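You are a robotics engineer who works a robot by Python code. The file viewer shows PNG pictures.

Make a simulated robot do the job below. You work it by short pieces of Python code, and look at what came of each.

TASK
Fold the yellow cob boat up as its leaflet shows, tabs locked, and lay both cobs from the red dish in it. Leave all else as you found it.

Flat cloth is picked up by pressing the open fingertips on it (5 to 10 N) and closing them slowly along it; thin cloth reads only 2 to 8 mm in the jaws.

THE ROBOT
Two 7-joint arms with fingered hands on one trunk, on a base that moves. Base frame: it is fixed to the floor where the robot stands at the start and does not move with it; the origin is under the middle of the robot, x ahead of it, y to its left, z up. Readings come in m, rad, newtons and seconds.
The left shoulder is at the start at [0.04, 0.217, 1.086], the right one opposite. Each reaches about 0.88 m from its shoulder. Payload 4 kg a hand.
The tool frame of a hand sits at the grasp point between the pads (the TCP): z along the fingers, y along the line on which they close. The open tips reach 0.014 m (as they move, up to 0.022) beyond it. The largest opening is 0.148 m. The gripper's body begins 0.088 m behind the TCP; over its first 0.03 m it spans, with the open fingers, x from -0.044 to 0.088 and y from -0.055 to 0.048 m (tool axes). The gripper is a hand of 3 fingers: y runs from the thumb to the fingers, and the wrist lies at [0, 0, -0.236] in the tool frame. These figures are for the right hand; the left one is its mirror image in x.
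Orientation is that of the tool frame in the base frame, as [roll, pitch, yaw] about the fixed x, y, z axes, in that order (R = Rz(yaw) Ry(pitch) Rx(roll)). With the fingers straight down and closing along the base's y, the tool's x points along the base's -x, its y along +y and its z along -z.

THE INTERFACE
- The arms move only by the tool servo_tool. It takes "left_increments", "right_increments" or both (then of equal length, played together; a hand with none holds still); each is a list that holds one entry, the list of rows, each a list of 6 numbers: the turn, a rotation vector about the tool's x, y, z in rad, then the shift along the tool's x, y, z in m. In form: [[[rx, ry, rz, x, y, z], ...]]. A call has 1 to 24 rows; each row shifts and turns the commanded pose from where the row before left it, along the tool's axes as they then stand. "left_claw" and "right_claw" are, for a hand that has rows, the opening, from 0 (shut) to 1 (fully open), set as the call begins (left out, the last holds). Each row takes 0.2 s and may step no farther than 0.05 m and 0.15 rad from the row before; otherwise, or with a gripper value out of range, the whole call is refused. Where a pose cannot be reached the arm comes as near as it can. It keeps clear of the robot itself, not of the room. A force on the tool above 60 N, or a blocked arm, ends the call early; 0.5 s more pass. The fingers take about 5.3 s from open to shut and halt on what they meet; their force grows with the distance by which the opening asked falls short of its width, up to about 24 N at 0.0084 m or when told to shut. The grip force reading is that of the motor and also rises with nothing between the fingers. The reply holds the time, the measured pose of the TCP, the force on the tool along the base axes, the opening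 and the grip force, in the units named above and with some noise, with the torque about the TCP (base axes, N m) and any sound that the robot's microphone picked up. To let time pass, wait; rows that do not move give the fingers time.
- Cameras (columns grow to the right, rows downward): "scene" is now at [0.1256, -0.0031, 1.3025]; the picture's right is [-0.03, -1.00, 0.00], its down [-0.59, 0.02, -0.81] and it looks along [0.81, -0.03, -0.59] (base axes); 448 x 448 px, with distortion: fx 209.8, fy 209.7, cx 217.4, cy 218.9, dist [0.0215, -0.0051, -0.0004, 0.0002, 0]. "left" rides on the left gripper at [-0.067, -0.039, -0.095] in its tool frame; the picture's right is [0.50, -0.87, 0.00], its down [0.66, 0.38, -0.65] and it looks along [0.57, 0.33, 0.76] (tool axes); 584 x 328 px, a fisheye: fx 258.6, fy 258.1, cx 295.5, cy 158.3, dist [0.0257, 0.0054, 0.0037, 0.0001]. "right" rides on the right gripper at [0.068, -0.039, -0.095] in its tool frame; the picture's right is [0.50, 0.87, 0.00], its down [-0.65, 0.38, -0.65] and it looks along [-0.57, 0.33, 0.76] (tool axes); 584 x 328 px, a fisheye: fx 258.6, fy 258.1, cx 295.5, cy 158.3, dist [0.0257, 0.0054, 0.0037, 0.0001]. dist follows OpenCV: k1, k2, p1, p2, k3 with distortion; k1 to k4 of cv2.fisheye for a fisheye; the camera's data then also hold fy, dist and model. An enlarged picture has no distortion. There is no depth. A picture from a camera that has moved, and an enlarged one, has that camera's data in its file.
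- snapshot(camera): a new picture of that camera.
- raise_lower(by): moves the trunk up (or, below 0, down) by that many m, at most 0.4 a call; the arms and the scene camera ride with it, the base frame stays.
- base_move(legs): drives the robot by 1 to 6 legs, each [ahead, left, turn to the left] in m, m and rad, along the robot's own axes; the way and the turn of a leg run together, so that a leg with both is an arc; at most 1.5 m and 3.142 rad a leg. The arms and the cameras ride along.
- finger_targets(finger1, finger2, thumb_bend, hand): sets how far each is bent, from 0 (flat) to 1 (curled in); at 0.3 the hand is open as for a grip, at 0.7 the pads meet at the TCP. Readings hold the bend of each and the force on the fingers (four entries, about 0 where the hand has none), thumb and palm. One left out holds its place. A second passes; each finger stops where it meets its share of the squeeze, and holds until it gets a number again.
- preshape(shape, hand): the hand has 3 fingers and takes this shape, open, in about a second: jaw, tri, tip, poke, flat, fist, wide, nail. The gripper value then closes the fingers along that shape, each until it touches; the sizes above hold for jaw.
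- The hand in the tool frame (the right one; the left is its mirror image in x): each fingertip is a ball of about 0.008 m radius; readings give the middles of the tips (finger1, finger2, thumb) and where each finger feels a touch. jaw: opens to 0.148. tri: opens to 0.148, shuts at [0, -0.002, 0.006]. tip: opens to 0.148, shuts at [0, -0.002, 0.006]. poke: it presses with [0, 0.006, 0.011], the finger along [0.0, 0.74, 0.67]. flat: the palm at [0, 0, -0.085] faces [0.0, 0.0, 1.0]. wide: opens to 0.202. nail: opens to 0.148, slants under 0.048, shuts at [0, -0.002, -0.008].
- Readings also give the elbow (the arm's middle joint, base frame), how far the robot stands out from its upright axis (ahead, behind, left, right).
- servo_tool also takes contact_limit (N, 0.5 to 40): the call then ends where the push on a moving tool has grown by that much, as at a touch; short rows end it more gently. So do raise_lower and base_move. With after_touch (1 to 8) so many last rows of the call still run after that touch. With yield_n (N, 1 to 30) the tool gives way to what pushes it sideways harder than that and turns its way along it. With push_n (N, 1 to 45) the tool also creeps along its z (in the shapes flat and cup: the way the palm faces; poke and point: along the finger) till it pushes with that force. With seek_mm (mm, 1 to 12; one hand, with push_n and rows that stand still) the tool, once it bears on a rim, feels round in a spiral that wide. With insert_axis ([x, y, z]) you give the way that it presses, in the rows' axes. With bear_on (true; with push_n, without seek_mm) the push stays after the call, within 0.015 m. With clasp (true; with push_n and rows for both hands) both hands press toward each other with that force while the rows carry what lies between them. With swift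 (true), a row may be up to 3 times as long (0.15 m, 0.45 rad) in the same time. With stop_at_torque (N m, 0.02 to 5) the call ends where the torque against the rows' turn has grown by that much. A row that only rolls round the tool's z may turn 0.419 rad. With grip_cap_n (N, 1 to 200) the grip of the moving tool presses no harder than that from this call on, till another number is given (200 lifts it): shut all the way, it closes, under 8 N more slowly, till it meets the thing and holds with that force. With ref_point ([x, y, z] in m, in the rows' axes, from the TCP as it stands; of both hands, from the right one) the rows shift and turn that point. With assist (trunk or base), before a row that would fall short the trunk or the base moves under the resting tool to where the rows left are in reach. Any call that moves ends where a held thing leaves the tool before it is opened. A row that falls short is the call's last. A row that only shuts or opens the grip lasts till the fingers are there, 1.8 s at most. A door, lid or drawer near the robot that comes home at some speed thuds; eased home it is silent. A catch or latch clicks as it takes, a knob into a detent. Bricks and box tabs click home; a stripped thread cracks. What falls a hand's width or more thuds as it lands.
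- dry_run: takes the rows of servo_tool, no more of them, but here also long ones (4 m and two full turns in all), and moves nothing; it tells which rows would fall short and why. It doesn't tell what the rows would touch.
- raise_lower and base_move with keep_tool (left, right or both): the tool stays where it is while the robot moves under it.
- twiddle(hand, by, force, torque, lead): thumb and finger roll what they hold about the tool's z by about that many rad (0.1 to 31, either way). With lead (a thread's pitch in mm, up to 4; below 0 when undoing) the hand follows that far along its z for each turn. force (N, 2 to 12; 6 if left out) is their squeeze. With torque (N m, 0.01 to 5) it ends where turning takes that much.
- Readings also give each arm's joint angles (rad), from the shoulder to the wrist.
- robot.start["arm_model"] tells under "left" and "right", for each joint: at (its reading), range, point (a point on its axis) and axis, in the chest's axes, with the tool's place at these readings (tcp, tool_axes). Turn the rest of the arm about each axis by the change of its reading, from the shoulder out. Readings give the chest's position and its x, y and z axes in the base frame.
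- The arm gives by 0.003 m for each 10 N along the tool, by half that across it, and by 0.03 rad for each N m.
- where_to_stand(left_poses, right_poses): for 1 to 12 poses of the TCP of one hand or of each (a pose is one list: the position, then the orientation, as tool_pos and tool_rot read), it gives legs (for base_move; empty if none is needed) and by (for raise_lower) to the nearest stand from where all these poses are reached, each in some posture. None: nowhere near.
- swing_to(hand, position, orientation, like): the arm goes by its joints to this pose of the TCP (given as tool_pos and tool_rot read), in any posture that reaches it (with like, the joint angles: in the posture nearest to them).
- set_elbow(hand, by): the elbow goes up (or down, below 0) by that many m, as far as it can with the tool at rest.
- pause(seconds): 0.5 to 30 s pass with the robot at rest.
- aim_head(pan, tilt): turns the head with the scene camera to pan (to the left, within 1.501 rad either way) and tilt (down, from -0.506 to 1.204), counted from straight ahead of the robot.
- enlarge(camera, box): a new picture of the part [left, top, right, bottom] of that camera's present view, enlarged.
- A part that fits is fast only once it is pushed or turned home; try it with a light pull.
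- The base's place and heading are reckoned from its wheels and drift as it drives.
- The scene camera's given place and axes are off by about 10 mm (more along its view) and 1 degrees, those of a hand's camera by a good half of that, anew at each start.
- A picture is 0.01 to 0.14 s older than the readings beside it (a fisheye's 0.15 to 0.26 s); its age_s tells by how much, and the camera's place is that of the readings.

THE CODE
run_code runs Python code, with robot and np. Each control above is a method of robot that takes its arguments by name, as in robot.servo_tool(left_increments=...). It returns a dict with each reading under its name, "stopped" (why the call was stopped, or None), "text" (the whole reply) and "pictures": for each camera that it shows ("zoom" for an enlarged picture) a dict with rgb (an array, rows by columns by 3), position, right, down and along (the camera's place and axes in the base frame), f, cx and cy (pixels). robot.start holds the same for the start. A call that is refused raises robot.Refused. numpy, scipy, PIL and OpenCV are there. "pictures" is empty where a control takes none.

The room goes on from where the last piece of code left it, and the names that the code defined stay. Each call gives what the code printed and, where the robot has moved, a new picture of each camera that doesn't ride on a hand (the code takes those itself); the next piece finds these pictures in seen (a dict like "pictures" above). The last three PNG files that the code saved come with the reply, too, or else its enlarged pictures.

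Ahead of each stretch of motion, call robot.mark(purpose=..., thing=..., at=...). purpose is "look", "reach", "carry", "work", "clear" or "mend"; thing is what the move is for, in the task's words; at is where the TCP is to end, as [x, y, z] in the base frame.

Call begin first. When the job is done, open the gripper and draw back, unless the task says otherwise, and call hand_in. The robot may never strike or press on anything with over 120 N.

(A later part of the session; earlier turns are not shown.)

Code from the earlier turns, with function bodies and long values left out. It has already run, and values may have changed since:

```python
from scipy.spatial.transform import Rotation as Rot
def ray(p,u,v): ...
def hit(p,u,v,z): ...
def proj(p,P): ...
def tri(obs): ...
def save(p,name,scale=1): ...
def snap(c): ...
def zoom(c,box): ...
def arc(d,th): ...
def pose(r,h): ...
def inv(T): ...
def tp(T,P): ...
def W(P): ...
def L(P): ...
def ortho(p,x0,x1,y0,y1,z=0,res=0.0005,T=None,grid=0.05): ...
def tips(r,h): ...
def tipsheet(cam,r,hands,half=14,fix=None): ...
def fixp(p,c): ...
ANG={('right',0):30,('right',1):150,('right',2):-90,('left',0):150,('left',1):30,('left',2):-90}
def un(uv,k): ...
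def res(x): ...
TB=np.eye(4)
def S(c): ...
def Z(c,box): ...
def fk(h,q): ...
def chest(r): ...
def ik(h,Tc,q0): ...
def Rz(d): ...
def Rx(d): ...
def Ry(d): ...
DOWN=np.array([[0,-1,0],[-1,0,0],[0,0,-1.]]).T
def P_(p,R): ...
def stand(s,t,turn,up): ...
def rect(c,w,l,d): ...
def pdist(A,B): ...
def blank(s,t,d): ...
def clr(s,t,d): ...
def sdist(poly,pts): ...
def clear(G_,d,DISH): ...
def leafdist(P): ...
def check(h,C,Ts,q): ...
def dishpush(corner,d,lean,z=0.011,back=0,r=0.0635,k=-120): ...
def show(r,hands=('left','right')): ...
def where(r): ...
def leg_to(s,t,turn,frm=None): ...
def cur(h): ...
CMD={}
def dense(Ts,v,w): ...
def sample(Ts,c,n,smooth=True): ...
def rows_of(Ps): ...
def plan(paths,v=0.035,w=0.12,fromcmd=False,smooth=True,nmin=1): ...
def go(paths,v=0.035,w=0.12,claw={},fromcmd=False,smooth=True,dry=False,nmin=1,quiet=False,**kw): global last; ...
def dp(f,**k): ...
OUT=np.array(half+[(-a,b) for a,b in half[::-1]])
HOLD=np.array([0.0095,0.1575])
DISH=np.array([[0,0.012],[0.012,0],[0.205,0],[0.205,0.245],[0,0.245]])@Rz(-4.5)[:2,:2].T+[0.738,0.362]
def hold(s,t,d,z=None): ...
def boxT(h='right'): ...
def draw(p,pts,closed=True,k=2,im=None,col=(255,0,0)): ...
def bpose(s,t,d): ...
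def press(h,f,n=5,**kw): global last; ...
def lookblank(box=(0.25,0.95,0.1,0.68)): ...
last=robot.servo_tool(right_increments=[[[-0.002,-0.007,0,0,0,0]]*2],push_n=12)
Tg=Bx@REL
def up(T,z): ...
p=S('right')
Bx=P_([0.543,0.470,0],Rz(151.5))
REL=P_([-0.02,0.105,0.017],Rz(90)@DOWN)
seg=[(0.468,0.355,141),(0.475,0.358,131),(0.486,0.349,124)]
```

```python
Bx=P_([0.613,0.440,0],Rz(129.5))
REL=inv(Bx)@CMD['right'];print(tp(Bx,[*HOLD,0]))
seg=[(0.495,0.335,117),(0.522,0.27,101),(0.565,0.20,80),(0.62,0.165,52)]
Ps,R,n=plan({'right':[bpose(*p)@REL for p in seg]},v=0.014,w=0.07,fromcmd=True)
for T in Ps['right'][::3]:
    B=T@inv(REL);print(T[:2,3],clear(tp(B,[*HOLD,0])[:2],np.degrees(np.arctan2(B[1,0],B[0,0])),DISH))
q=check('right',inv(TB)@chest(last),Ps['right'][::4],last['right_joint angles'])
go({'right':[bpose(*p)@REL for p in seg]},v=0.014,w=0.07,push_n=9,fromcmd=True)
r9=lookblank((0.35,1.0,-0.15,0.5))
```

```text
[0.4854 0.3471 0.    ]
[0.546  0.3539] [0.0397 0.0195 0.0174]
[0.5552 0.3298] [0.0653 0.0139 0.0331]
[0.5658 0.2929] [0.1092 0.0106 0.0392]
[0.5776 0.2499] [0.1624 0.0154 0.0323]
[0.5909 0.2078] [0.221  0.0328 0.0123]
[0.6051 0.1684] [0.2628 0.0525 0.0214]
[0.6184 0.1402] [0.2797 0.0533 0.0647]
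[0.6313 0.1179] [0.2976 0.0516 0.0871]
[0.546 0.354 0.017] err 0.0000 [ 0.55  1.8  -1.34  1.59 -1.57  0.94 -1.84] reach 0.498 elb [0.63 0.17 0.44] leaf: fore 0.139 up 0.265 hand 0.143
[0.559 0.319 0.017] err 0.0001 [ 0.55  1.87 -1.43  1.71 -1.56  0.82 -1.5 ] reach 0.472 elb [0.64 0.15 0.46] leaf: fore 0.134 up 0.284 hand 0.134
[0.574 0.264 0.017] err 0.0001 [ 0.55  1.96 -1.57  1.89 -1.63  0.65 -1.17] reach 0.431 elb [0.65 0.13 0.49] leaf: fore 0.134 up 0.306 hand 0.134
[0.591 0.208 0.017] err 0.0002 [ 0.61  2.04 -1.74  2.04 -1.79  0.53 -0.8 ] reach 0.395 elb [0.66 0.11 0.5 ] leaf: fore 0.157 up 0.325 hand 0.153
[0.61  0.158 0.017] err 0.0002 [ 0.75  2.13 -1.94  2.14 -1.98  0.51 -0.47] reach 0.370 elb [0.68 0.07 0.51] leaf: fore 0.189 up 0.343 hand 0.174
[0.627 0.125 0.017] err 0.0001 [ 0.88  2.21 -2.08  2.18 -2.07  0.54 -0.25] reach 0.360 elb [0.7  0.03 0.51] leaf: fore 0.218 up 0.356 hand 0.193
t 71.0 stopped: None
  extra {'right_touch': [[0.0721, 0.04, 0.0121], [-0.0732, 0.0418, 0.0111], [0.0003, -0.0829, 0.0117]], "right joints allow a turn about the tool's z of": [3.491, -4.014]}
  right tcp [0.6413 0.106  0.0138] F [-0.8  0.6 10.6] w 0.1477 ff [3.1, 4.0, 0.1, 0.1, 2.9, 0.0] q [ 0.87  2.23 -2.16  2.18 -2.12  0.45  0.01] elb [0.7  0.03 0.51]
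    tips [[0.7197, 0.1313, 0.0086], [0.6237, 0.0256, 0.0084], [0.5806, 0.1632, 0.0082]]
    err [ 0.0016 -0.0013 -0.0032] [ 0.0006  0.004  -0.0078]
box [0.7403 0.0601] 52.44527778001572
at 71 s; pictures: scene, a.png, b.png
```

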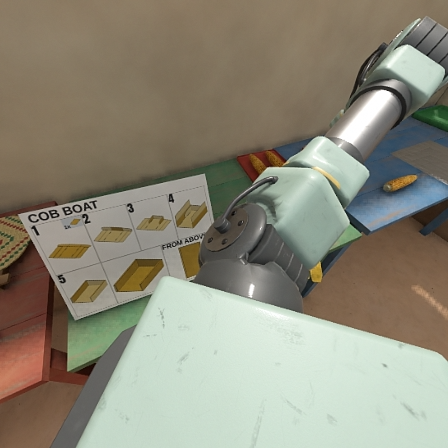

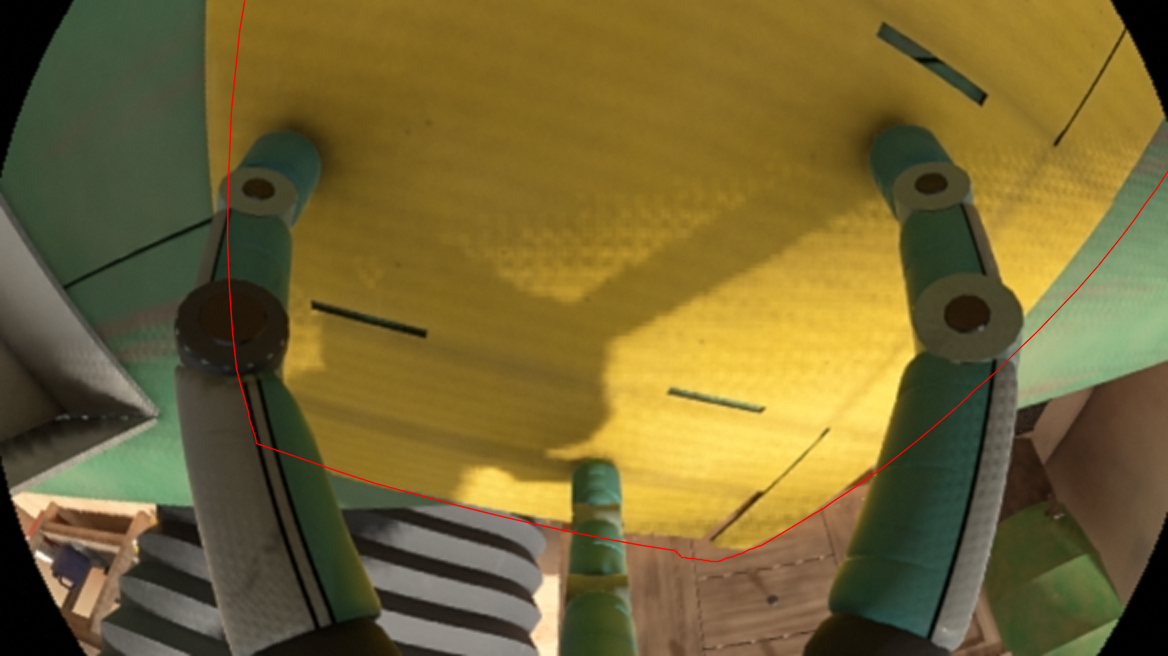

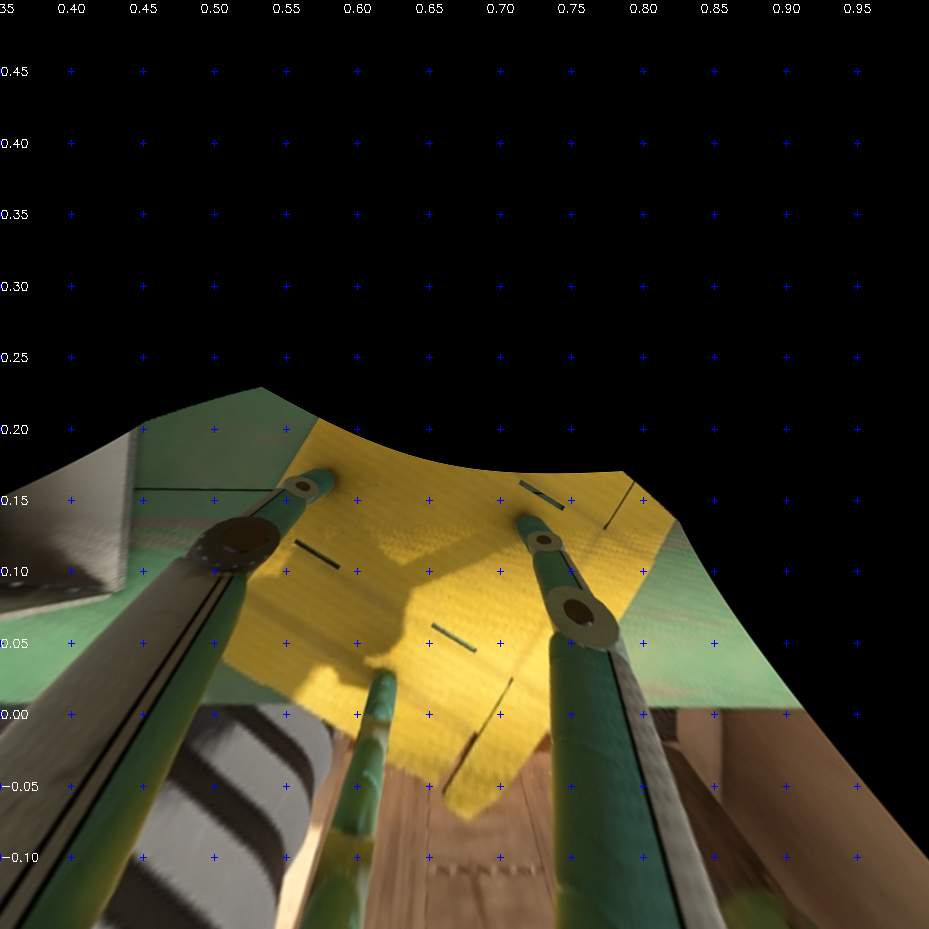

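```python
last=robot.base_move(legs=[leg_to(0.68,-0.46,0)],keep_tool='right');show(last);print(where(last))
last=robot.aim_head(pan=-0.05,tilt=0.85)
print(last['trunk travel left (down, up)'])
s3=Z('scene',[110,90,350,330]);save(s3,'a.png',2)
save(ortho(s3,0.35,1.0,-0.15,0.66,0.002,res=0.0008),'b.png')
p=S('right');save(ortho(p,0.35,1.0,-0.15,0.3,0.002,res=0.0008),'c.png')
```

```text
t 80.8 stopped: None
  extra {'right_touch': [[0.0712, 0.0414, 0.0123], [-0.0715, 0.0413, 0.0115], [0.0007, -0.082, 0.0112]]}
  left tcp [0.4331 0.0602 0.3108] F [0.7 0.6 0.6] w 0.1479 ff [0.1, 0.0, 0.0, 0.0, 0.1, 0.0] q [ 1.89  0.7  -1.58  1.55 -2.11  2.21 -1.47] elb [ 0.25 -0.14  0.49]
    tips [[0.3897, 0.1304, 0.3052], [0.3945, -0.0125, 0.3044], [0.515, 0.0628, 0.305]]
  right tcp [0.6314 0.1129 0.0141] F [ 2.  -0.2  8.6] w 0.1478 ff [2.2, 3.2, 0.0, 0.0, 3.5, 0.1] q [ 1.34 -0.02 -1.62  0.96 -2.25  1.67 -0.31] elb [ 0.85 -0.06  0.31]
    tips [[0.7093, 0.1387, 0.0085], [0.6134, 0.0325, 0.0079], [0.5703, 0.1671, 0.0083]]
(np.float64(0.6887817962617926), np.float64(-0.45210340484285083), np.float64(1.8078291204889965))
[-0.362, 0.144]
at 83 s; pictures: scene, a.png, b.png, c.png
```

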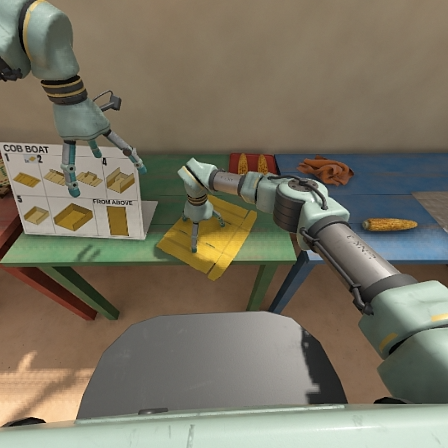

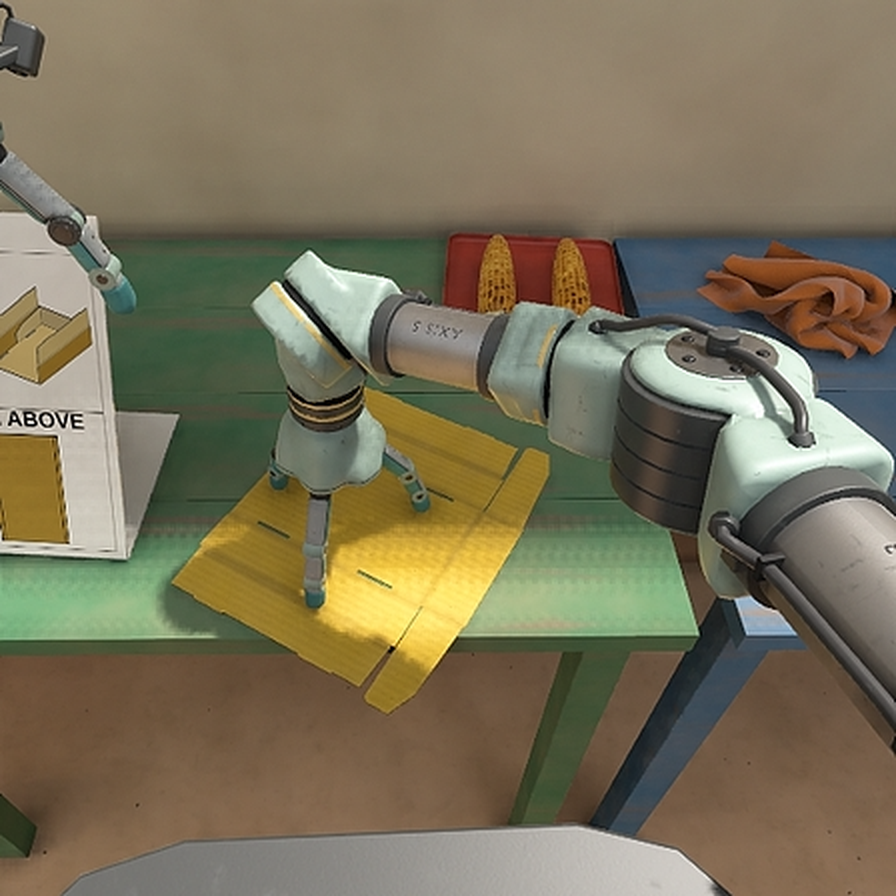

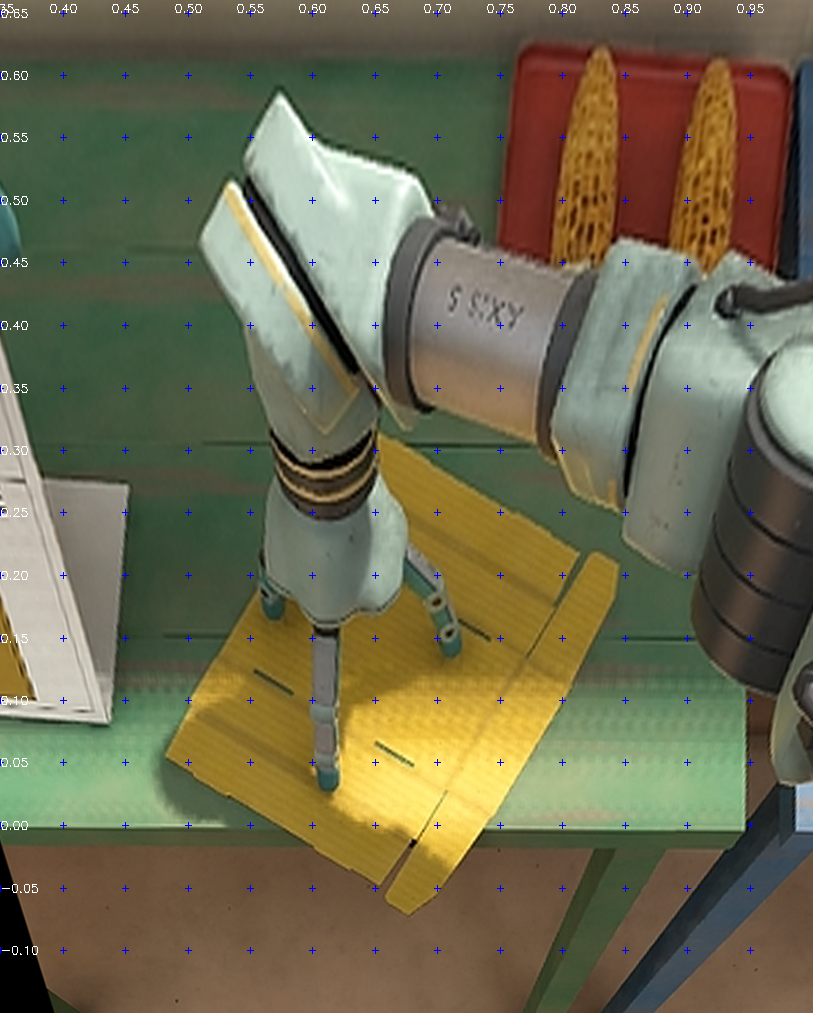

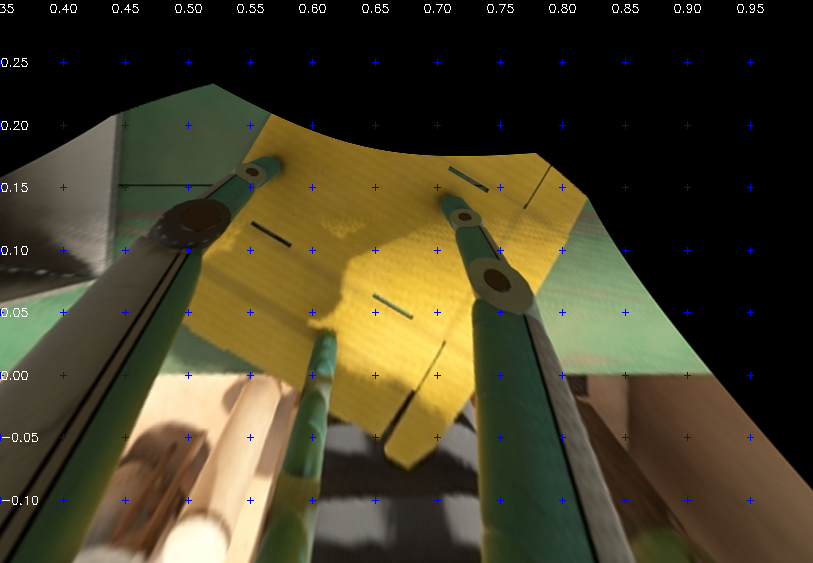

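```python
def yaw(T): M=T[:3,:3]@DOWN.T;return np.degrees(np.arctan2(M[1,0],M[0,0]))
Bx=P_([0.739,0.080,0],Rz(58.7))
T=cur('right');CMD['right']=P_([*T[:2,3],0.014],Rz(yaw(T))@DOWN)
REL=inv(Bx)@CMD['right'];print(REL[:3,3],yaw(T))
y0=yaw(T)
robot.mark(purpose='carry',thing='yellow cob boat (slide the flat blank to the table front)',at=W([0.68,0.07,0.014]).tolist())
go({'right':[P_([0.66,0.098,0.014],Rz(y0-34)@DOWN),P_([0.682,0.068,0.014],Rz(y0-63)@DOWN)]},v=0.012,w=0.07,push_n=9,fromcmd=True)
s3=Z('scene',[140,170,290,320]);save(s3,'a.png',2)
save(ortho(s3,0.48,0.95,-0.12,0.25,0.002,res=0.0005),'b.png')
p=S('right');save(ortho(p,0.48,0.95,-0.12,0.25,0.002,res=0.0005),'c.png')
```

```text
[-0.0273  0.1096  0.014 ] 137.97596360080047
t 86.3 stopped: None
  extra {'right_touch': [[0.0718, 0.0407, 0.0122], [-0.0719, 0.0419, 0.0113], [0.0008, -0.0816, 0.0119]], "right joints allow a turn about the tool's z of": [2.269, -4.014]}
  right tcp [0.6826 0.0695 0.0141] F [0.1 1.6 9.4] w 0.1476 ff [3.6, 3.6, 0.0, 0.1, 1.7, 0.1] q [ 1.25  0.19 -1.5   1.37 -2.46  1.83  0.88] elb [ 0.93 -0.06  0.28]
    tips [[0.7416, 0.0131, 0.0073], [0.6031, 0.0481, 0.0082], [0.7023, 0.1488, 0.0086]]
    err [0.0006 0.0015 0.0001] [ 0.0036 -0.002  -0.0146]
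at 86 s; pictures: scene, a.png, b.png, c.png
```

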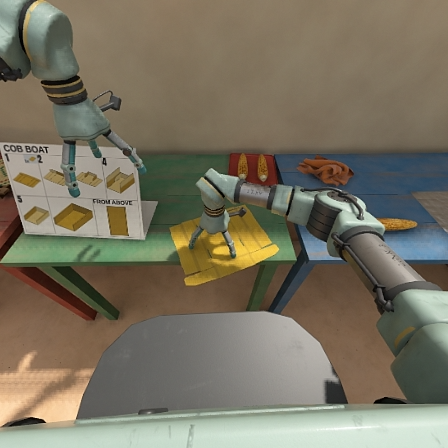

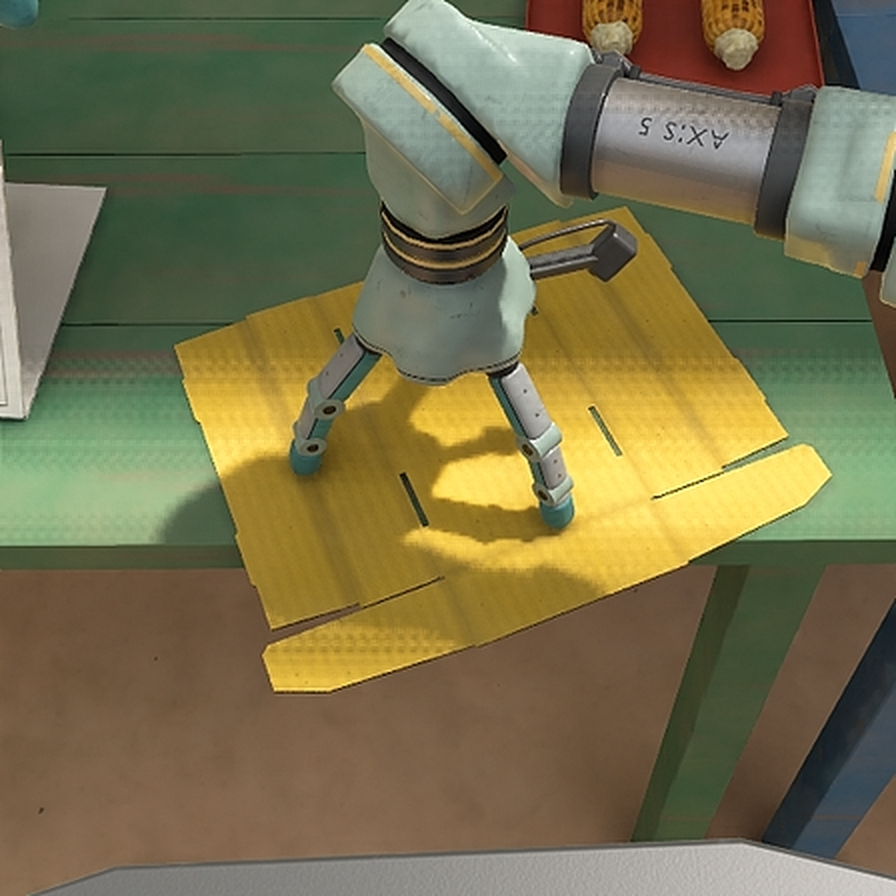

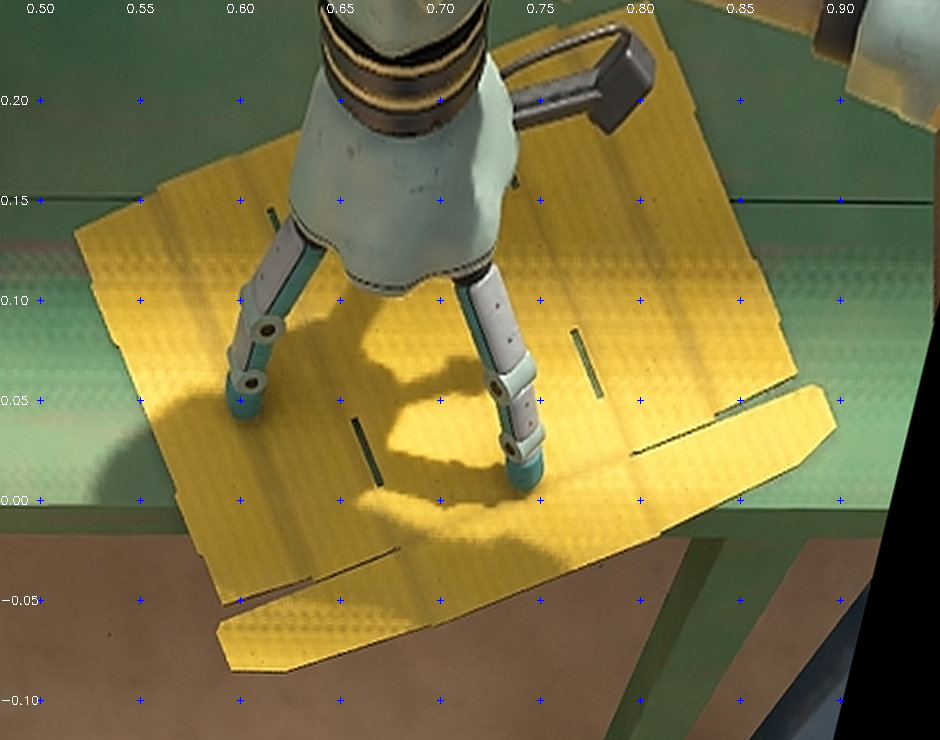

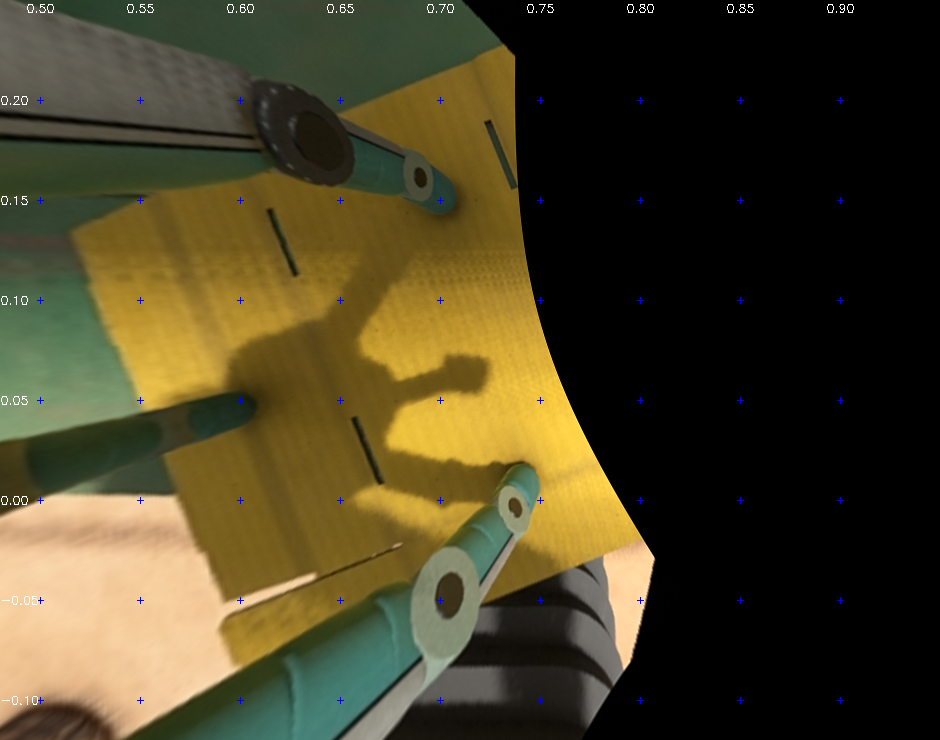

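```python
def ori(yw,tilt=0,toward=270):
    # tool pointing down, thumb toward yw, wrist leaned by tilt toward that compass direction (table frame)
    a=np.radians(toward);ax=np.array([-np.sin(a),np.cos(a),0])
    return Rot.from_rotvec(ax*np.radians(tilt)).as_matrix()@Rz(yw)@DOWN
def tiploc(h,i,claw):
    r=0.008+0.074*claw;a=np.radians(ANG[h,i]);return np.array([r*np.cos(a),r*np.sin(a),0.006])
def at(P,R,loc): return P_(np.array(P)-R@loc,R)
Rf=ori(89,18,270);f1=tiploc('right',0,1)
CMD['right']=up(CMD['right'],-0.003)
Tend=at([0.835,0.174,0.006],Rf,f1)
robot.mark(purpose='mend',thing='yellow cob boat (square the blank at the table edge)',at=W(Tend[:3,3]).tolist())
go({'right':[P_([0.685,0.09,0.04],ori(78,2)),at([0.768,0.19,0.035],ori(86,14),f1),at([0.772,0.252,0.02],Rf,f1)]},v=0.028,fromcmd=True)
go({'right':[at([0.772,0.252,0.0],Rf,f1)]},v=0.003,contact_limit=3)
```

```text
t 89.2 stopped: None
  extra {'right hand out of reach, approached as far as the arm can': 'row 9 (row 9: the arm is stretched; short by 0.028 m and 0.035 rad)', "right joints allow a turn about the tool's z of": [2.793, -3.142]}
  right tcp [0.7009 0.2657 0.0457] F [-0.2  0.8  0.4] w 0.1479 ff [0.0, 0.0, 0.0, 0.0, 0.1, 0.0] q [ 1.37 -0.22 -1.38  0.14 -2.33  1.35  0.09] elb [ 0.78 -0.07  0.33]
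    tips [[0.7706, 0.225, 0.0283], [0.6276, 0.2315, 0.0293], [0.7038, 0.3457, 0.0632]]
    err [-0.0008 -0.0246  0.0069] [-0.0284  0.0031  0.0221]
t 90.3 stopped: None
  extra {'right hand out of reach, approached as far as the arm can': 'row 3 (row 3: the arm is stretched; short by 0.005 m and 0.0 rad)', "right joints allow a turn about the tool's z of": [2.793, -3.142]}
  right tcp [0.7029 0.2666 0.0408] F [-0.3  0.6 -0.6] w 0.1479 ff [0.0, 0.0, 0.1, 0.0, 0.0, 0.0] q [ 1.38 -0.18 -1.57  0.22 -2.17  1.34  0.15] elb [ 0.79 -0.07  0.32]
    tips [[0.7726, 0.2259, 0.0235], [0.6296, 0.2324, 0.0243], [0.7057, 0.3466, 0.0583]]
    err [ 0.0012 -0.0237  0.022 ] [-0.0274  0.005   0.0215]
at 90 s; pictures: scene
```

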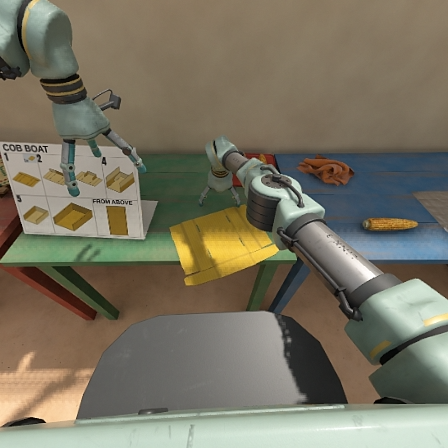

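```python
_go=go
def go(paths,v=0.035,w=0.12,fromcmd=False,smooth=True,dry=False,nmin=1,force=False,**kw):
    Ps,R,n=plan(paths,v,w,fromcmd,smooth,nmin)
    idx=np.unique(np.linspace(0,n,min(n,24)+1).round().astype(int))
    r=robot.dry_run(**{h+'_increments':[rows_of([Ps[h][i] for i in idx])] for h in R})
    if dry: print(n,'rows;',r['text'].split('\nright fingertips')[0].split('\nleft fingertips')[0]);return Ps
    if 'every row is in reach' not in r['text'] and not force: raise RuntimeError(r['text'])
    return _go(paths,v=v,w=w,fromcmd=fromcmd,smooth=smooth,nmin=nmin,**kw)
for tl in (30,34,38):
    Rf=ori(89,tl,280)
    Ps=go({'right':[at([0.772,0.25,0.02],Rf,f1),at([0.772,0.25,0.003],Rf,f1)]},dry=True)
    check('right',inv(TB)@chest(last),Ps['right'][-1:],last['right_joint angles']);print(tp(Ps['right'][-1],last['right_fingertips']))
```

```text
4 rows; every row is in reach
[0.703 0.282 0.035] err 0.0003 [ 1.3   0.07 -1.53  0.76 -2.4   1.13  0.58] reach 0.620 elb [ 0.88 -0.06  0.3 ] leaf: fore 0.293 up 0.529 hand 0.279
[[0.7723 0.2495 0.0034]
 [0.6299 0.2495 0.0171]
 [0.7059 0.3561 0.0702]]
5 rows; every row is in reach
[0.704 0.28  0.038] err 0.0003 [ 1.28  0.13 -1.51  0.9  -2.54  1.12  0.7 ] reach 0.606 elb [ 0.91 -0.06  0.29] leaf: fore 0.298 up 0.545 hand 0.280
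[[0.7723 0.2495 0.0034]
 [0.6301 0.2484 0.0187]
 [0.7067 0.3512 0.0781]]
6 rows; every row is in reach
[0.704 0.277 0.041] err 0.0003 [ 1.24  0.17 -1.47  1.02 -2.68  1.12  0.79] reach 0.593 elb [ 0.92 -0.06  0.27] leaf: fore 0.304 up 0.558 hand 0.281
[[0.7723 0.2495 0.0033]
 [0.6303 0.2473 0.0203]
 [0.7077 0.3458 0.0857]]
at 90 s; pictures: scene
```

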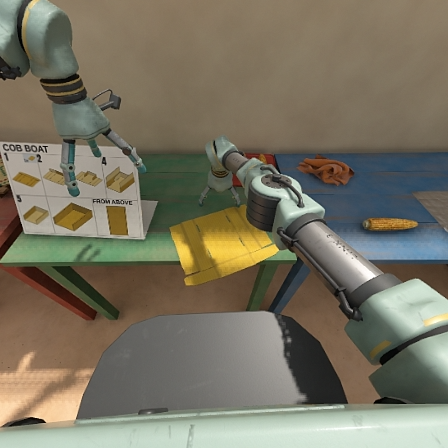

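```python
Rf=ori(89,31,269.5)
go({'right':[at([0.772,0.25,0.016],Rf,f1)]},v=0.012,quiet=True)
go({'right':[at([0.772,0.25,0.0],Rf,f1)]},v=0.003,contact_limit=3)
z_=L(tips(last,'right'))[0,2]
p=S('right');save(p,'a.png',2)
go({'right':[at([0.776,0.238,z_-0.0015],Rf,f1),at([0.80,0.205,z_-0.0015],Rf,f1),at([0.83,0.175,z_-0.0015],Rf,f1)]},v=0.008)
s3=Z('scene',[140,170,290,320]);save(s3,'b.png',2)
save(ortho(s3,0.48,0.95,-0.12,0.25,0.002,res=0.0005),'c.png')
```

```text
t 93.8 stopped: stopped in row 6 (right hand): the force on the tool changed by as much as was asked; the commanded pose now lies on the row's line, as far along as the tool got
  extra {'right_touch': [[0.0754, 0.049, 0.0122], None, None], "right joints allow a turn about the tool's z of": [2.443, -3.84], 'stopped in row 6 (right hand)': "the force on the tool changed by as much as was asked; the commanded pose now lies on the row's line, as far along as the tool got"}
  right tcp [0.7024 0.2822 0.0349] F [-0.5  0.1  0.9] w 0.1478 ff [0.9, 0.0, 0.0, 0.1, 0.0, 0.0] q [ 1.35  0.04 -1.67  0.8  -2.44  1.17  0.69] elb [ 0.88 -0.06  0.31]
    tips [[0.773, 0.2484, 0.0089], [0.63, 0.2519, 0.0094], [0.7034, 0.3553, 0.0718]]
    err [ 0.0007 -0.001   0.0083] [-0.0024  0.002   0.0005]
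t 96.7 stopped: None
  extra {'right_touch': [[0.0745, 0.0486, 0.0127], [-0.0752, 0.0489, 0.0127], None], "right joints allow a turn about the tool's z of": [2.269, -4.538]}
  right tcp [0.759  0.2051 0.0358] F [-1.   1.9  2.8] w 0.1479 ff [2.6, 0.4, 0.0, 0.1, 0.0, 0.0] q [ 1.38  0.35 -1.76  1.42 -2.64  1.32  0.99] elb [ 0.99 -0.06  0.32]
    tips [[0.8297, 0.1715, 0.0097], [0.6866, 0.1751, 0.0098], [0.7599, 0.2779, 0.0734]]
    err [-0.0007 -0.0031  0.0018] [ 0.0066  0.0046 -0.0011]
at 97 s; pictures: scene, a.png, b.png, c.png
```

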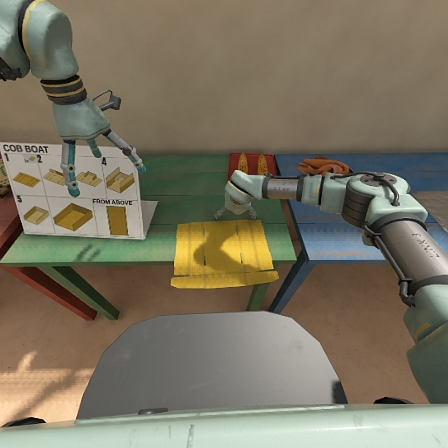

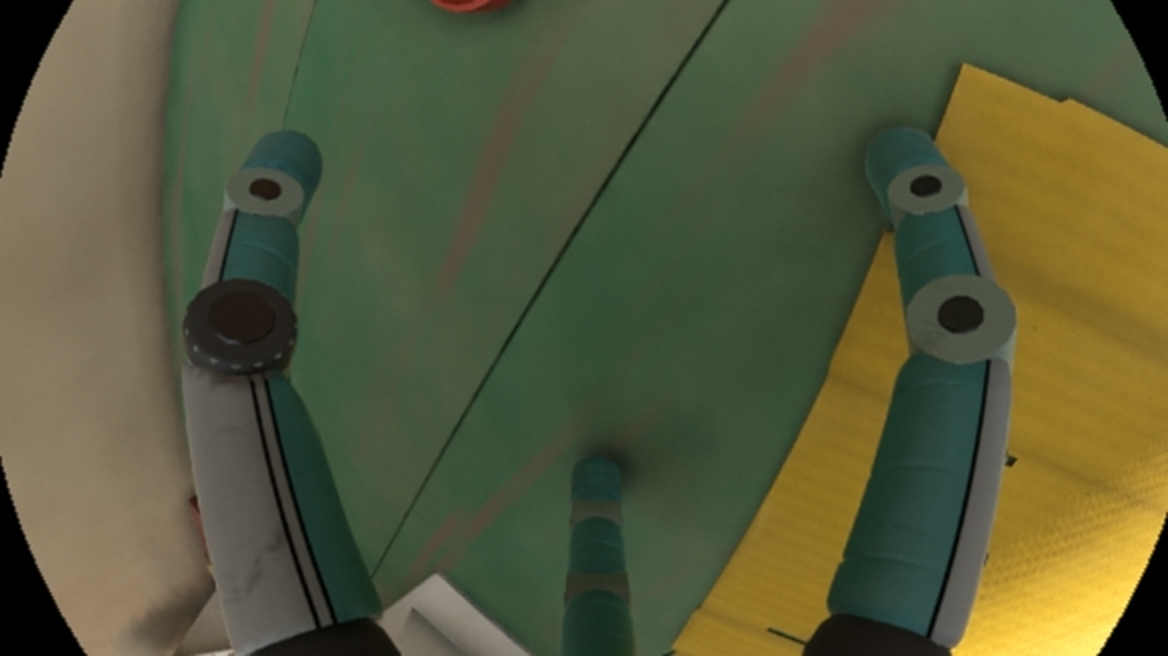

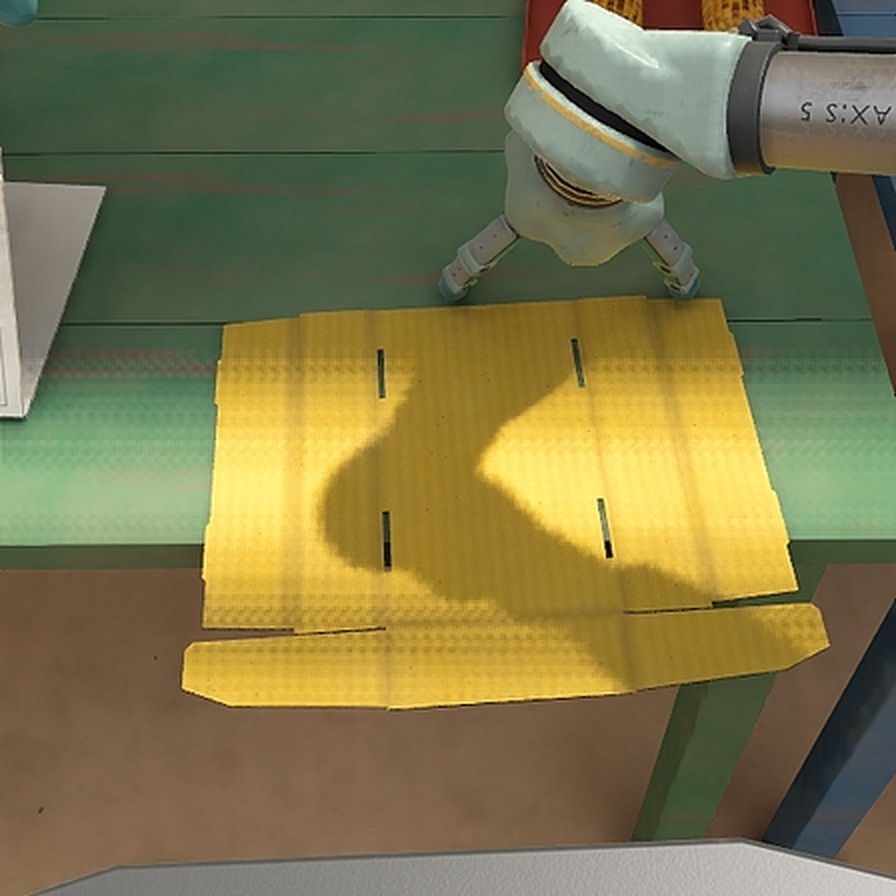

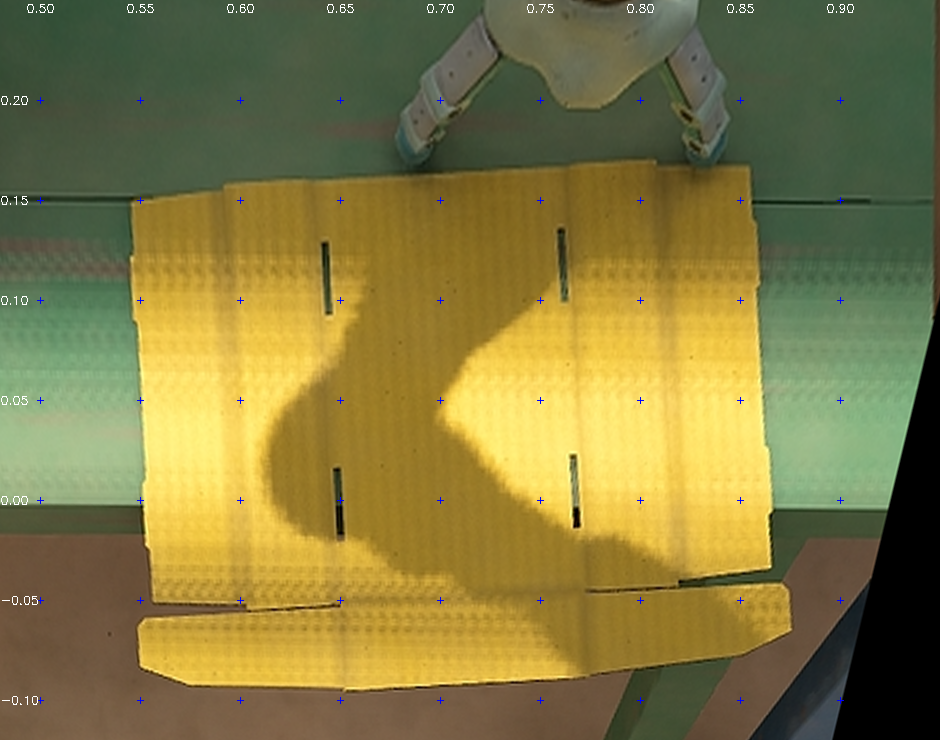

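```python
def joint_rz(p,T,uv,ang,w):
    o,d=ray(p,*un(uv,2));o=tp(inv(T),o);d=T[:3,:3].T@d;a=np.radians(ang);er=np.array([np.cos(a),np.sin(a),0]);et=np.array([-er[1],er[0],0])
    sg=np.sign(o@et);X=o+d*(sg*w-o@et)/(d@et);return X@er,X[2]
T=pose(last,'right');p=S('right')
for c,pip,dip in ((1,(958,314),(925,187)),(.75,(972,316),(891,200)),(.41,(909,315),(800,224))):
    print(c,np.round(joint_rz(p,T,pip,30,.009),4),np.round(joint_rz(p,T,dip,30,.0082),4))
BX=P_([0.711,-0.048,0.001],Rz(3.1))
def hand_spheres(h,claw):
    r=0.008+0.074*claw
    pip=(0.0665-0.013*(1-claw),-0.047);dip=(0.078-0.05*(1-claw),-0.015);S_=[]
    for i in range(3):
        a=np.radians(ANG[h,i]);ch=np.array([(0.038,-0.095),pip,dip,(r,0.006)])
        for A,B in zip(ch[:-1],ch[1:]):
            for k in (0.25,0.5,0.75,1):
                q=A+(B-A)*k;S_.append([q[0]*np.cos(a),q[0]*np.sin(a),q[1],0.0105])
    sx=1 if h=='right' else -1
    S_+=[[0,0,-0.125,0.048],[0,0,-0.17,0.04],[0,0,-0.236,0.075],[sx*0.072,-0.042,-0.105,0.022]]
    return np.array(S_)
def sph(h,T,claw): s=hand_spheres(h,claw);return np.c_[tp(T,s[:,:3]),s[:,3]]
def gap(A,B):
    D=np.linalg.norm(A[:,None,:3]-B[None,:,:3],axis=2)-A[:,None,3]-B[None,:,3];i=np.unravel_index(D.argmin(),D.shape);return round(D.min(),4),tuple(map(int,i))
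RL=ori(60,22,165)
THL=BX@P_([0,0.15,0.016],RL)
print(tp(THL,[tiploc('left',i,0) for i in range(3)]))
hk=tiploc('right',0,0.55)
def endpose(phi,tilt,rho=0.031,off=0.011):
    f=np.radians(phi);return BX@at([0,-rho*np.cos(f)-off*np.sin(f),rho*np.sin(f)-off*np.cos(f)+0.002],ori(30,tilt,280),hk)
pR=[at([0.84,0.15,0.05],ori(80,31,280),f1),BX@at([0.05,-0.04,0.055],ori(45,38,285),hk),BX@at([0.005,-0.078,0.02],ori(30,40,280),hk),BX@at([0,-0.062,-0.016],ori(30,40,280),hk)]
pL=[P_([0.57,0.07,0.25],ori(25,5,165)),P_([0.67,0.095,0.13],ori(50,18,165)),up(THL,0.02)]
CMD['right']=up(cur('right'),-0.002);CMD['left']=cur('left')
Ps=go({'left':pL,'right':pR},dry=True,v=0.03,fromcmd=True)
n=len(Ps['left'])
for i in range(0,n,2):
    A=sph('left',Ps['left'][i],max(0,1-i/26));print(i,gap(A,sph('right',Ps['right'][i],max(.55,1-i/26))),(leafdist(A[:,:3])-A[:,3]).min())
C=inv(TB)@chest(last)
check('left',C,Ps['left'][::3]+[THL],last['left_joint angles'])
check('right',C,Ps['right'][::3]+[endpose(0,40),endpose(60,35),endpose(120,30)],last['right_joint angles'])
print(gap(sph('left',THL,0),sph('right',endpose(120,30),.55)))
```

```text
1 [ 0.0647 -0.0459] [ 0.0763 -0.0141]
0.75 [ 0.0664 -0.0473] [ 0.0688 -0.0136]
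0.41 [ 0.058  -0.0422] [ 0.0503 -0.0089]
[[0.6976 0.1008 0.0085]
 [0.7091 0.0947 0.0136]
 [0.7086 0.1085 0.0122]]
14 rows; right hand would fall short: row 8, 9, 10, 11, 12, 13, 14 (row 8: joint 5 at its end (1 is at the shoulder); short by 0.019 m and 0.035 rad; another posture of the arm reaches the last pose; with assist the robot looks for a place from which the rows are in reach)
0 (np.float64(0.1672), (35, 38)) 0.12195903834887657
2 (np.float64(0.1487), (35, 38)) 0.11813873414231459
4 (np.float64(0.1247), (33, 38)) 0.12035477964588719
6 (np.float64(0.111), (35, 15)) 0.13332441173173368
8 (np.float64(0.0766), (23, 15)) 0.15005701535618285
10 (np.float64(0.0711), (23, 23)) 0.15664978983338973
12 (np.float64(0.105), (20, 23)) 0.14982036329140702
14 (np.float64(0.0994), (21, 35)) 0.1363426266615942
[0.432 0.062 0.31 ] err 0.0000 [ 1.89  0.69 -1.58  1.53 -2.11  2.21 -1.48] reach 0.509 elb [ 0.25 -0.14  0.48] leaf: fore 0.348 up 0.464 hand 0.192
[0.518 0.065 0.28 ] err 0.0001 [ 1.75  0.54 -1.46  1.55 -2.15  2.18 -1.05] reach 0.506 elb [ 0.3  -0.1   0.45] leaf: fore 0.328 up 0.414 hand 0.190
[0.588 0.073 0.236] err 0.0000 [ 1.61  0.4  -1.37  1.49 -2.2   2.12 -0.72] reach 0.517 elb [ 0.34 -0.08  0.41] leaf: fore 0.300 up 0.367 hand 0.207
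[0.646 0.088 0.17 ] err 0.0000 [ 1.42  0.29 -1.27  1.35 -2.24  1.99 -0.46] reach 0.542 elb [ 0.38 -0.07  0.34] leaf: fore 0.251 up 0.321 hand 0.229
[0.686 0.098 0.094] err 0.0000 [ 1.24  0.21 -1.19  1.23 -2.29  1.84 -0.27] reach 0.562 elb [ 0.41 -0.08  0.28] leaf: fore 0.219 up 0.292 hand 0.224
[0.703 0.102 0.017] err 0.0000 [ 1.1   0.14 -1.16  1.09 -2.33  1.69 -0.19] reach 0.583 elb [ 0.43 -0.09  0.24] leaf: fore 0.198 up 0.277 hand 0.206
[0.759 0.205 0.034] err 0.0000 [ 1.37  0.34 -1.76  1.39 -2.64  1.31  0.98] reach 0.535 elb [ 0.98 -0.06  0.32] leaf: fore 0.346 up 0.622 hand 0.323
[0.779 0.177 0.088] err 0.0000 [ 1.39  0.53 -1.62  1.65 -2.6   1.35  1.16] reach 0.485 elb [ 1.05 -0.08  0.33] leaf: fore 0.412 up 0.689 hand 0.345
[0.773 0.09  0.09 ] err 0.0001 [ 1.31  0.64 -1.59  2.03 -2.83  1.51  1.51] reach 0.398 elb [ 1.08 -0.1   0.31] leaf: fore 0.457 up 0.724 hand 0.342
[ 0.76  -0.013  0.091] err 0.0170 [ 1.79  0.45 -2.25  2.35 -2.86  1.33  2.49] reach 0.313 elb [ 1.03 -0.07  0.45] leaf: fore 0.500 up 0.699 hand 0.354
[ 0.729 -0.086  0.07 ] err 0.0409 [ 1.77  0.12 -2.26  2.44 -2.86  1.64  3.  ] reach 0.290 elb [ 0.91 -0.05  0.45] leaf: fore 0.493 up 0.591 hand 0.350
[ 0.713 -0.045  0.027] err 0.0404 [ 1.69  0.11 -2.31  2.23 -2.86  1.5   3.  ] reach 0.347 elb [ 0.91 -0.04  0.41] leaf: fore 0.437 up 0.577 hand 0.311
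[ 0.712 -0.036  0.057] err 0.0164 [ 1.74  0.17 -2.29  2.28 -2.86  1.47  3.  ] reach 0.332 elb [ 0.93 -0.05  0.43] leaf: fore 0.454 up 0.600 hand 0.311
[ 0.71  -0.003  0.065] err 0.0000 [ 1.75  0.23 -2.26  2.2  -2.77  1.34  2.92] reach 0.355 elb [ 0.95 -0.05  0.44] leaf: fore 0.438 up 0.621 hand 0.298
(np.float64(0.0325), (15, 35))
at 97 s; pictures: scene
```

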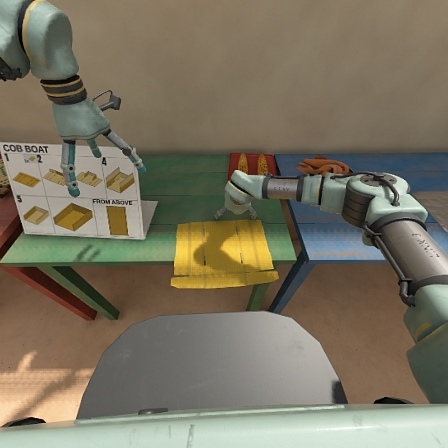

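```python
def endpose(phi,tilt,az=315,rho=0.031,off=0.011,x=0.0):
    f=np.radians(phi);return BX@at([x,-rho*np.cos(f)-off*np.sin(f),rho*np.sin(f)-off*np.cos(f)+0.002],ori(az-240,tilt,az),hk)
for az in (305,315,325):
    print(az)
    pR=[at([0.85,0.15,0.05],ori(85,31,290),f1),BX@at([0.075,-0.04,0.055],ori(az-240,38,az),hk),BX@at([0.035,-0.075,0.02],ori(az-240,43,az),hk),BX@at([0.025,-0.06,-0.016],ori(az-240,43,az),hk)]
    Ps=go({'left':pL,'right':pR+[endpose(0,43,az),endpose(60,38,az),endpose(120,30,az)]},dry=True,v=0.03,fromcmd=True)
    check('right',C,Ps['right'][::3]+Ps['right'][-1:],last['right_joint angles'])
    print(gap(sph('left',THL,0),sph('right',endpose(120,30,az),.55)))
```

```text
305
18 rows; right hand would fall short: row 9, 10, 11, 12, 13, 14 (row 9: joint 5 at its end (1 is at the shoulder); short by 0.004 m and 0.0 rad; another posture of the arm reaches the last pose; with assist the robot looks for a place from which the rows are in reach)
[0.759 0.205 0.034] err 0.0000 [ 1.37  0.34 -1.76  1.39 -2.64  1.31  0.98] reach 0.535 elb [ 0.98 -0.06  0.32] leaf: fore 0.346 up 0.622 hand 0.323
[0.787 0.174 0.09 ] err 0.0000 [ 1.38  0.59 -1.6   1.65 -2.48  1.23  1.  ] reach 0.485 elb [ 1.07 -0.09  0.33] leaf: fore 0.437 up 0.711 hand 0.353
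[0.783 0.092 0.09 ] err 0.0001 [ 1.29  0.72 -1.54  1.99 -2.62  1.3   1.3 ] reach 0.406 elb [ 1.11 -0.12  0.31] leaf: fore 0.482 up 0.747 hand 0.352
[ 0.774 -0.01   0.091] err 0.0018 [ 1.32  0.8  -1.7   2.36 -2.86  1.38  1.72] reach 0.312 elb [ 1.13 -0.14  0.32] leaf: fore 0.533 up 0.763 hand 0.365
[ 0.747 -0.085  0.077] err 0.0369 [ 1.06  0.84 -1.49  2.49 -2.86  1.4   1.64] reach 0.276 elb [ 1.14 -0.17  0.26] leaf: fore 0.559 up 0.766 hand 0.366
[ 0.706 -0.068  0.024] err 0.0497 [ 0.92  0.72 -1.46  2.28 -2.86  1.26  1.57] reach 0.334 elb [ 1.11 -0.17  0.22] leaf: fore 0.501 up 0.744 hand 0.315
[ 0.687 -0.011  0.065] err 0.0002 [ 1.24  0.5  -1.63  2.19 -2.86  1.57  1.7 ] reach 0.357 elb [ 1.04 -0.09  0.28] leaf: fore 0.446 up 0.673 hand 0.280
[ 0.687 -0.011  0.065] err 0.0000 [ 1.24  0.5  -1.63  2.19 -2.86  1.57  1.71] reach 0.357 elb [ 1.04 -0.09  0.28] leaf: fore 0.446 up 0.673 hand 0.280
(np.float64(0.0075), (15, 34))
315
18 rows; right hand would fall short: row 11, 12, 13, 14 (row 11: joint 5 at its end (1 is at the shoulder); short by 0.008 m and 0.017 rad; another posture of the arm reaches the last pose; with assist the robot looks for a place from which the rows are in reach)
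[0.759 0.205 0.034] err 0.0000 [ 1.37  0.34 -1.76  1.39 -2.64  1.31  0.98] reach 0.535 elb [ 0.98 -0.06  0.32] leaf: fore 0.346 up 0.622 hand 0.323
[0.787 0.174 0.09 ] err 0.0000 [ 1.38  0.59 -1.6   1.65 -2.46  1.23  0.99] reach 0.485 elb [ 1.07 -0.09  0.33] leaf: fore 0.438 up 0.712 hand 0.352
[0.782 0.091 0.09 ] err 0.0001 [ 1.3   0.74 -1.54  1.97 -2.54  1.24  1.2 ] reach 0.412 elb [ 1.11 -0.12  0.31] leaf: fore 0.486 up 0.750 hand 0.351
[ 0.772 -0.011  0.091] err 0.0001 [ 1.19  0.84 -1.52  2.32 -2.74  1.33  1.44] reach 0.321 elb [ 1.14 -0.15  0.29] leaf: fore 0.537 up 0.767 hand 0.363
[ 0.744 -0.088  0.078] err 0.0185 [ 0.83  0.85 -1.26  2.49 -2.86  1.4   1.36] reach 0.275 elb [ 1.15 -0.2   0.22] leaf: fore 0.565 up 0.768 hand 0.365
[ 0.703 -0.073  0.024] err 0.0306 [ 0.65  0.72 -1.18  2.29 -2.86  1.27  1.23] reach 0.331 elb [ 1.11 -0.22  0.16] leaf: fore 0.511 up 0.750 hand 0.314
[ 0.682 -0.016  0.065] err 0.0001 [ 1.01  0.51 -1.33  2.17 -2.86  1.68  1.28] reach 0.361 elb [ 1.04 -0.12  0.22] leaf: fore 0.448 up 0.676 hand 0.277
[ 0.682 -0.016  0.065] err 0.0000 [ 1.01  0.51 -1.34  2.17 -2.86  1.68  1.28] reach 0.361 elb [ 1.04 -0.12  0.22] leaf: fore 0.448 up 0.676 hand 0.277
(np.float64(0.0135), (15, 33))
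325
18 rows; right hand would fall short: row 13, 14 (row 13: joint 4, 5 at its end (1 is at the shoulder); short by 0.025 m and 0.035 rad; another posture of the arm reaches the last pose; with assist the robot looks for a place from which the rows are in reach)
[0.759 0.205 0.034] err 0.0000 [ 1.37  0.34 -1.76  1.39 -2.64  1.31  0.98] reach 0.535 elb [ 0.98 -0.06  0.32] leaf: fore 0.346 up 0.622 hand 0.323
[0.787 0.174 0.09 ] err 0.0000 [ 1.38  0.59 -1.6   1.65 -2.45  1.22  0.97] reach 0.486 elb [ 1.07 -0.09  0.33] leaf: fore 0.439 up 0.713 hand 0.352
[0.782 0.09  0.09 ] err 0.0000 [ 1.31  0.75 -1.55  1.95 -2.44  1.18  1.08] reach 0.418 elb [ 1.12 -0.12  0.32] leaf: fore 0.489 up 0.753 hand 0.351
[ 0.77  -0.013  0.091] err 0.0001 [ 1.21  0.87 -1.53  2.28 -2.56  1.19  1.25] reach 0.334 elb [ 1.15 -0.16  0.3 ] leaf: fore 0.539 up 0.771 hand 0.362
[ 0.741 -0.091  0.079] err 0.0004 [ 0.97  0.87 -1.46  2.5  -2.86  1.26  1.39] reach 0.274 elb [ 1.15 -0.19  0.25] leaf: fore 0.566 up 0.770 hand 0.365
[ 0.7   -0.078  0.024] err 0.0104 [ 0.61  0.71 -1.17  2.3  -2.86  1.26  1.08] reach 0.328 elb [ 1.11 -0.22  0.16] leaf: fore 0.512 up 0.750 hand 0.315
[ 0.677 -0.021  0.065] err 0.0001 [ 0.97  0.52 -1.26  2.15 -2.76  1.63  1.05] reach 0.368 elb [ 1.05 -0.13  0.21] leaf: fore 0.448 up 0.680 hand 0.275
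[ 0.677 -0.021  0.065] err 0.0000 [ 0.97  0.52 -1.26  2.15 -2.76  1.64  1.05] reach 0.368 elb [ 1.05 -0.13  0.21] leaf: fore 0.448 up 0.680 hand 0.275
(np.float64(0.0204), (14, 31))
at 97 s; pictures: scene
```

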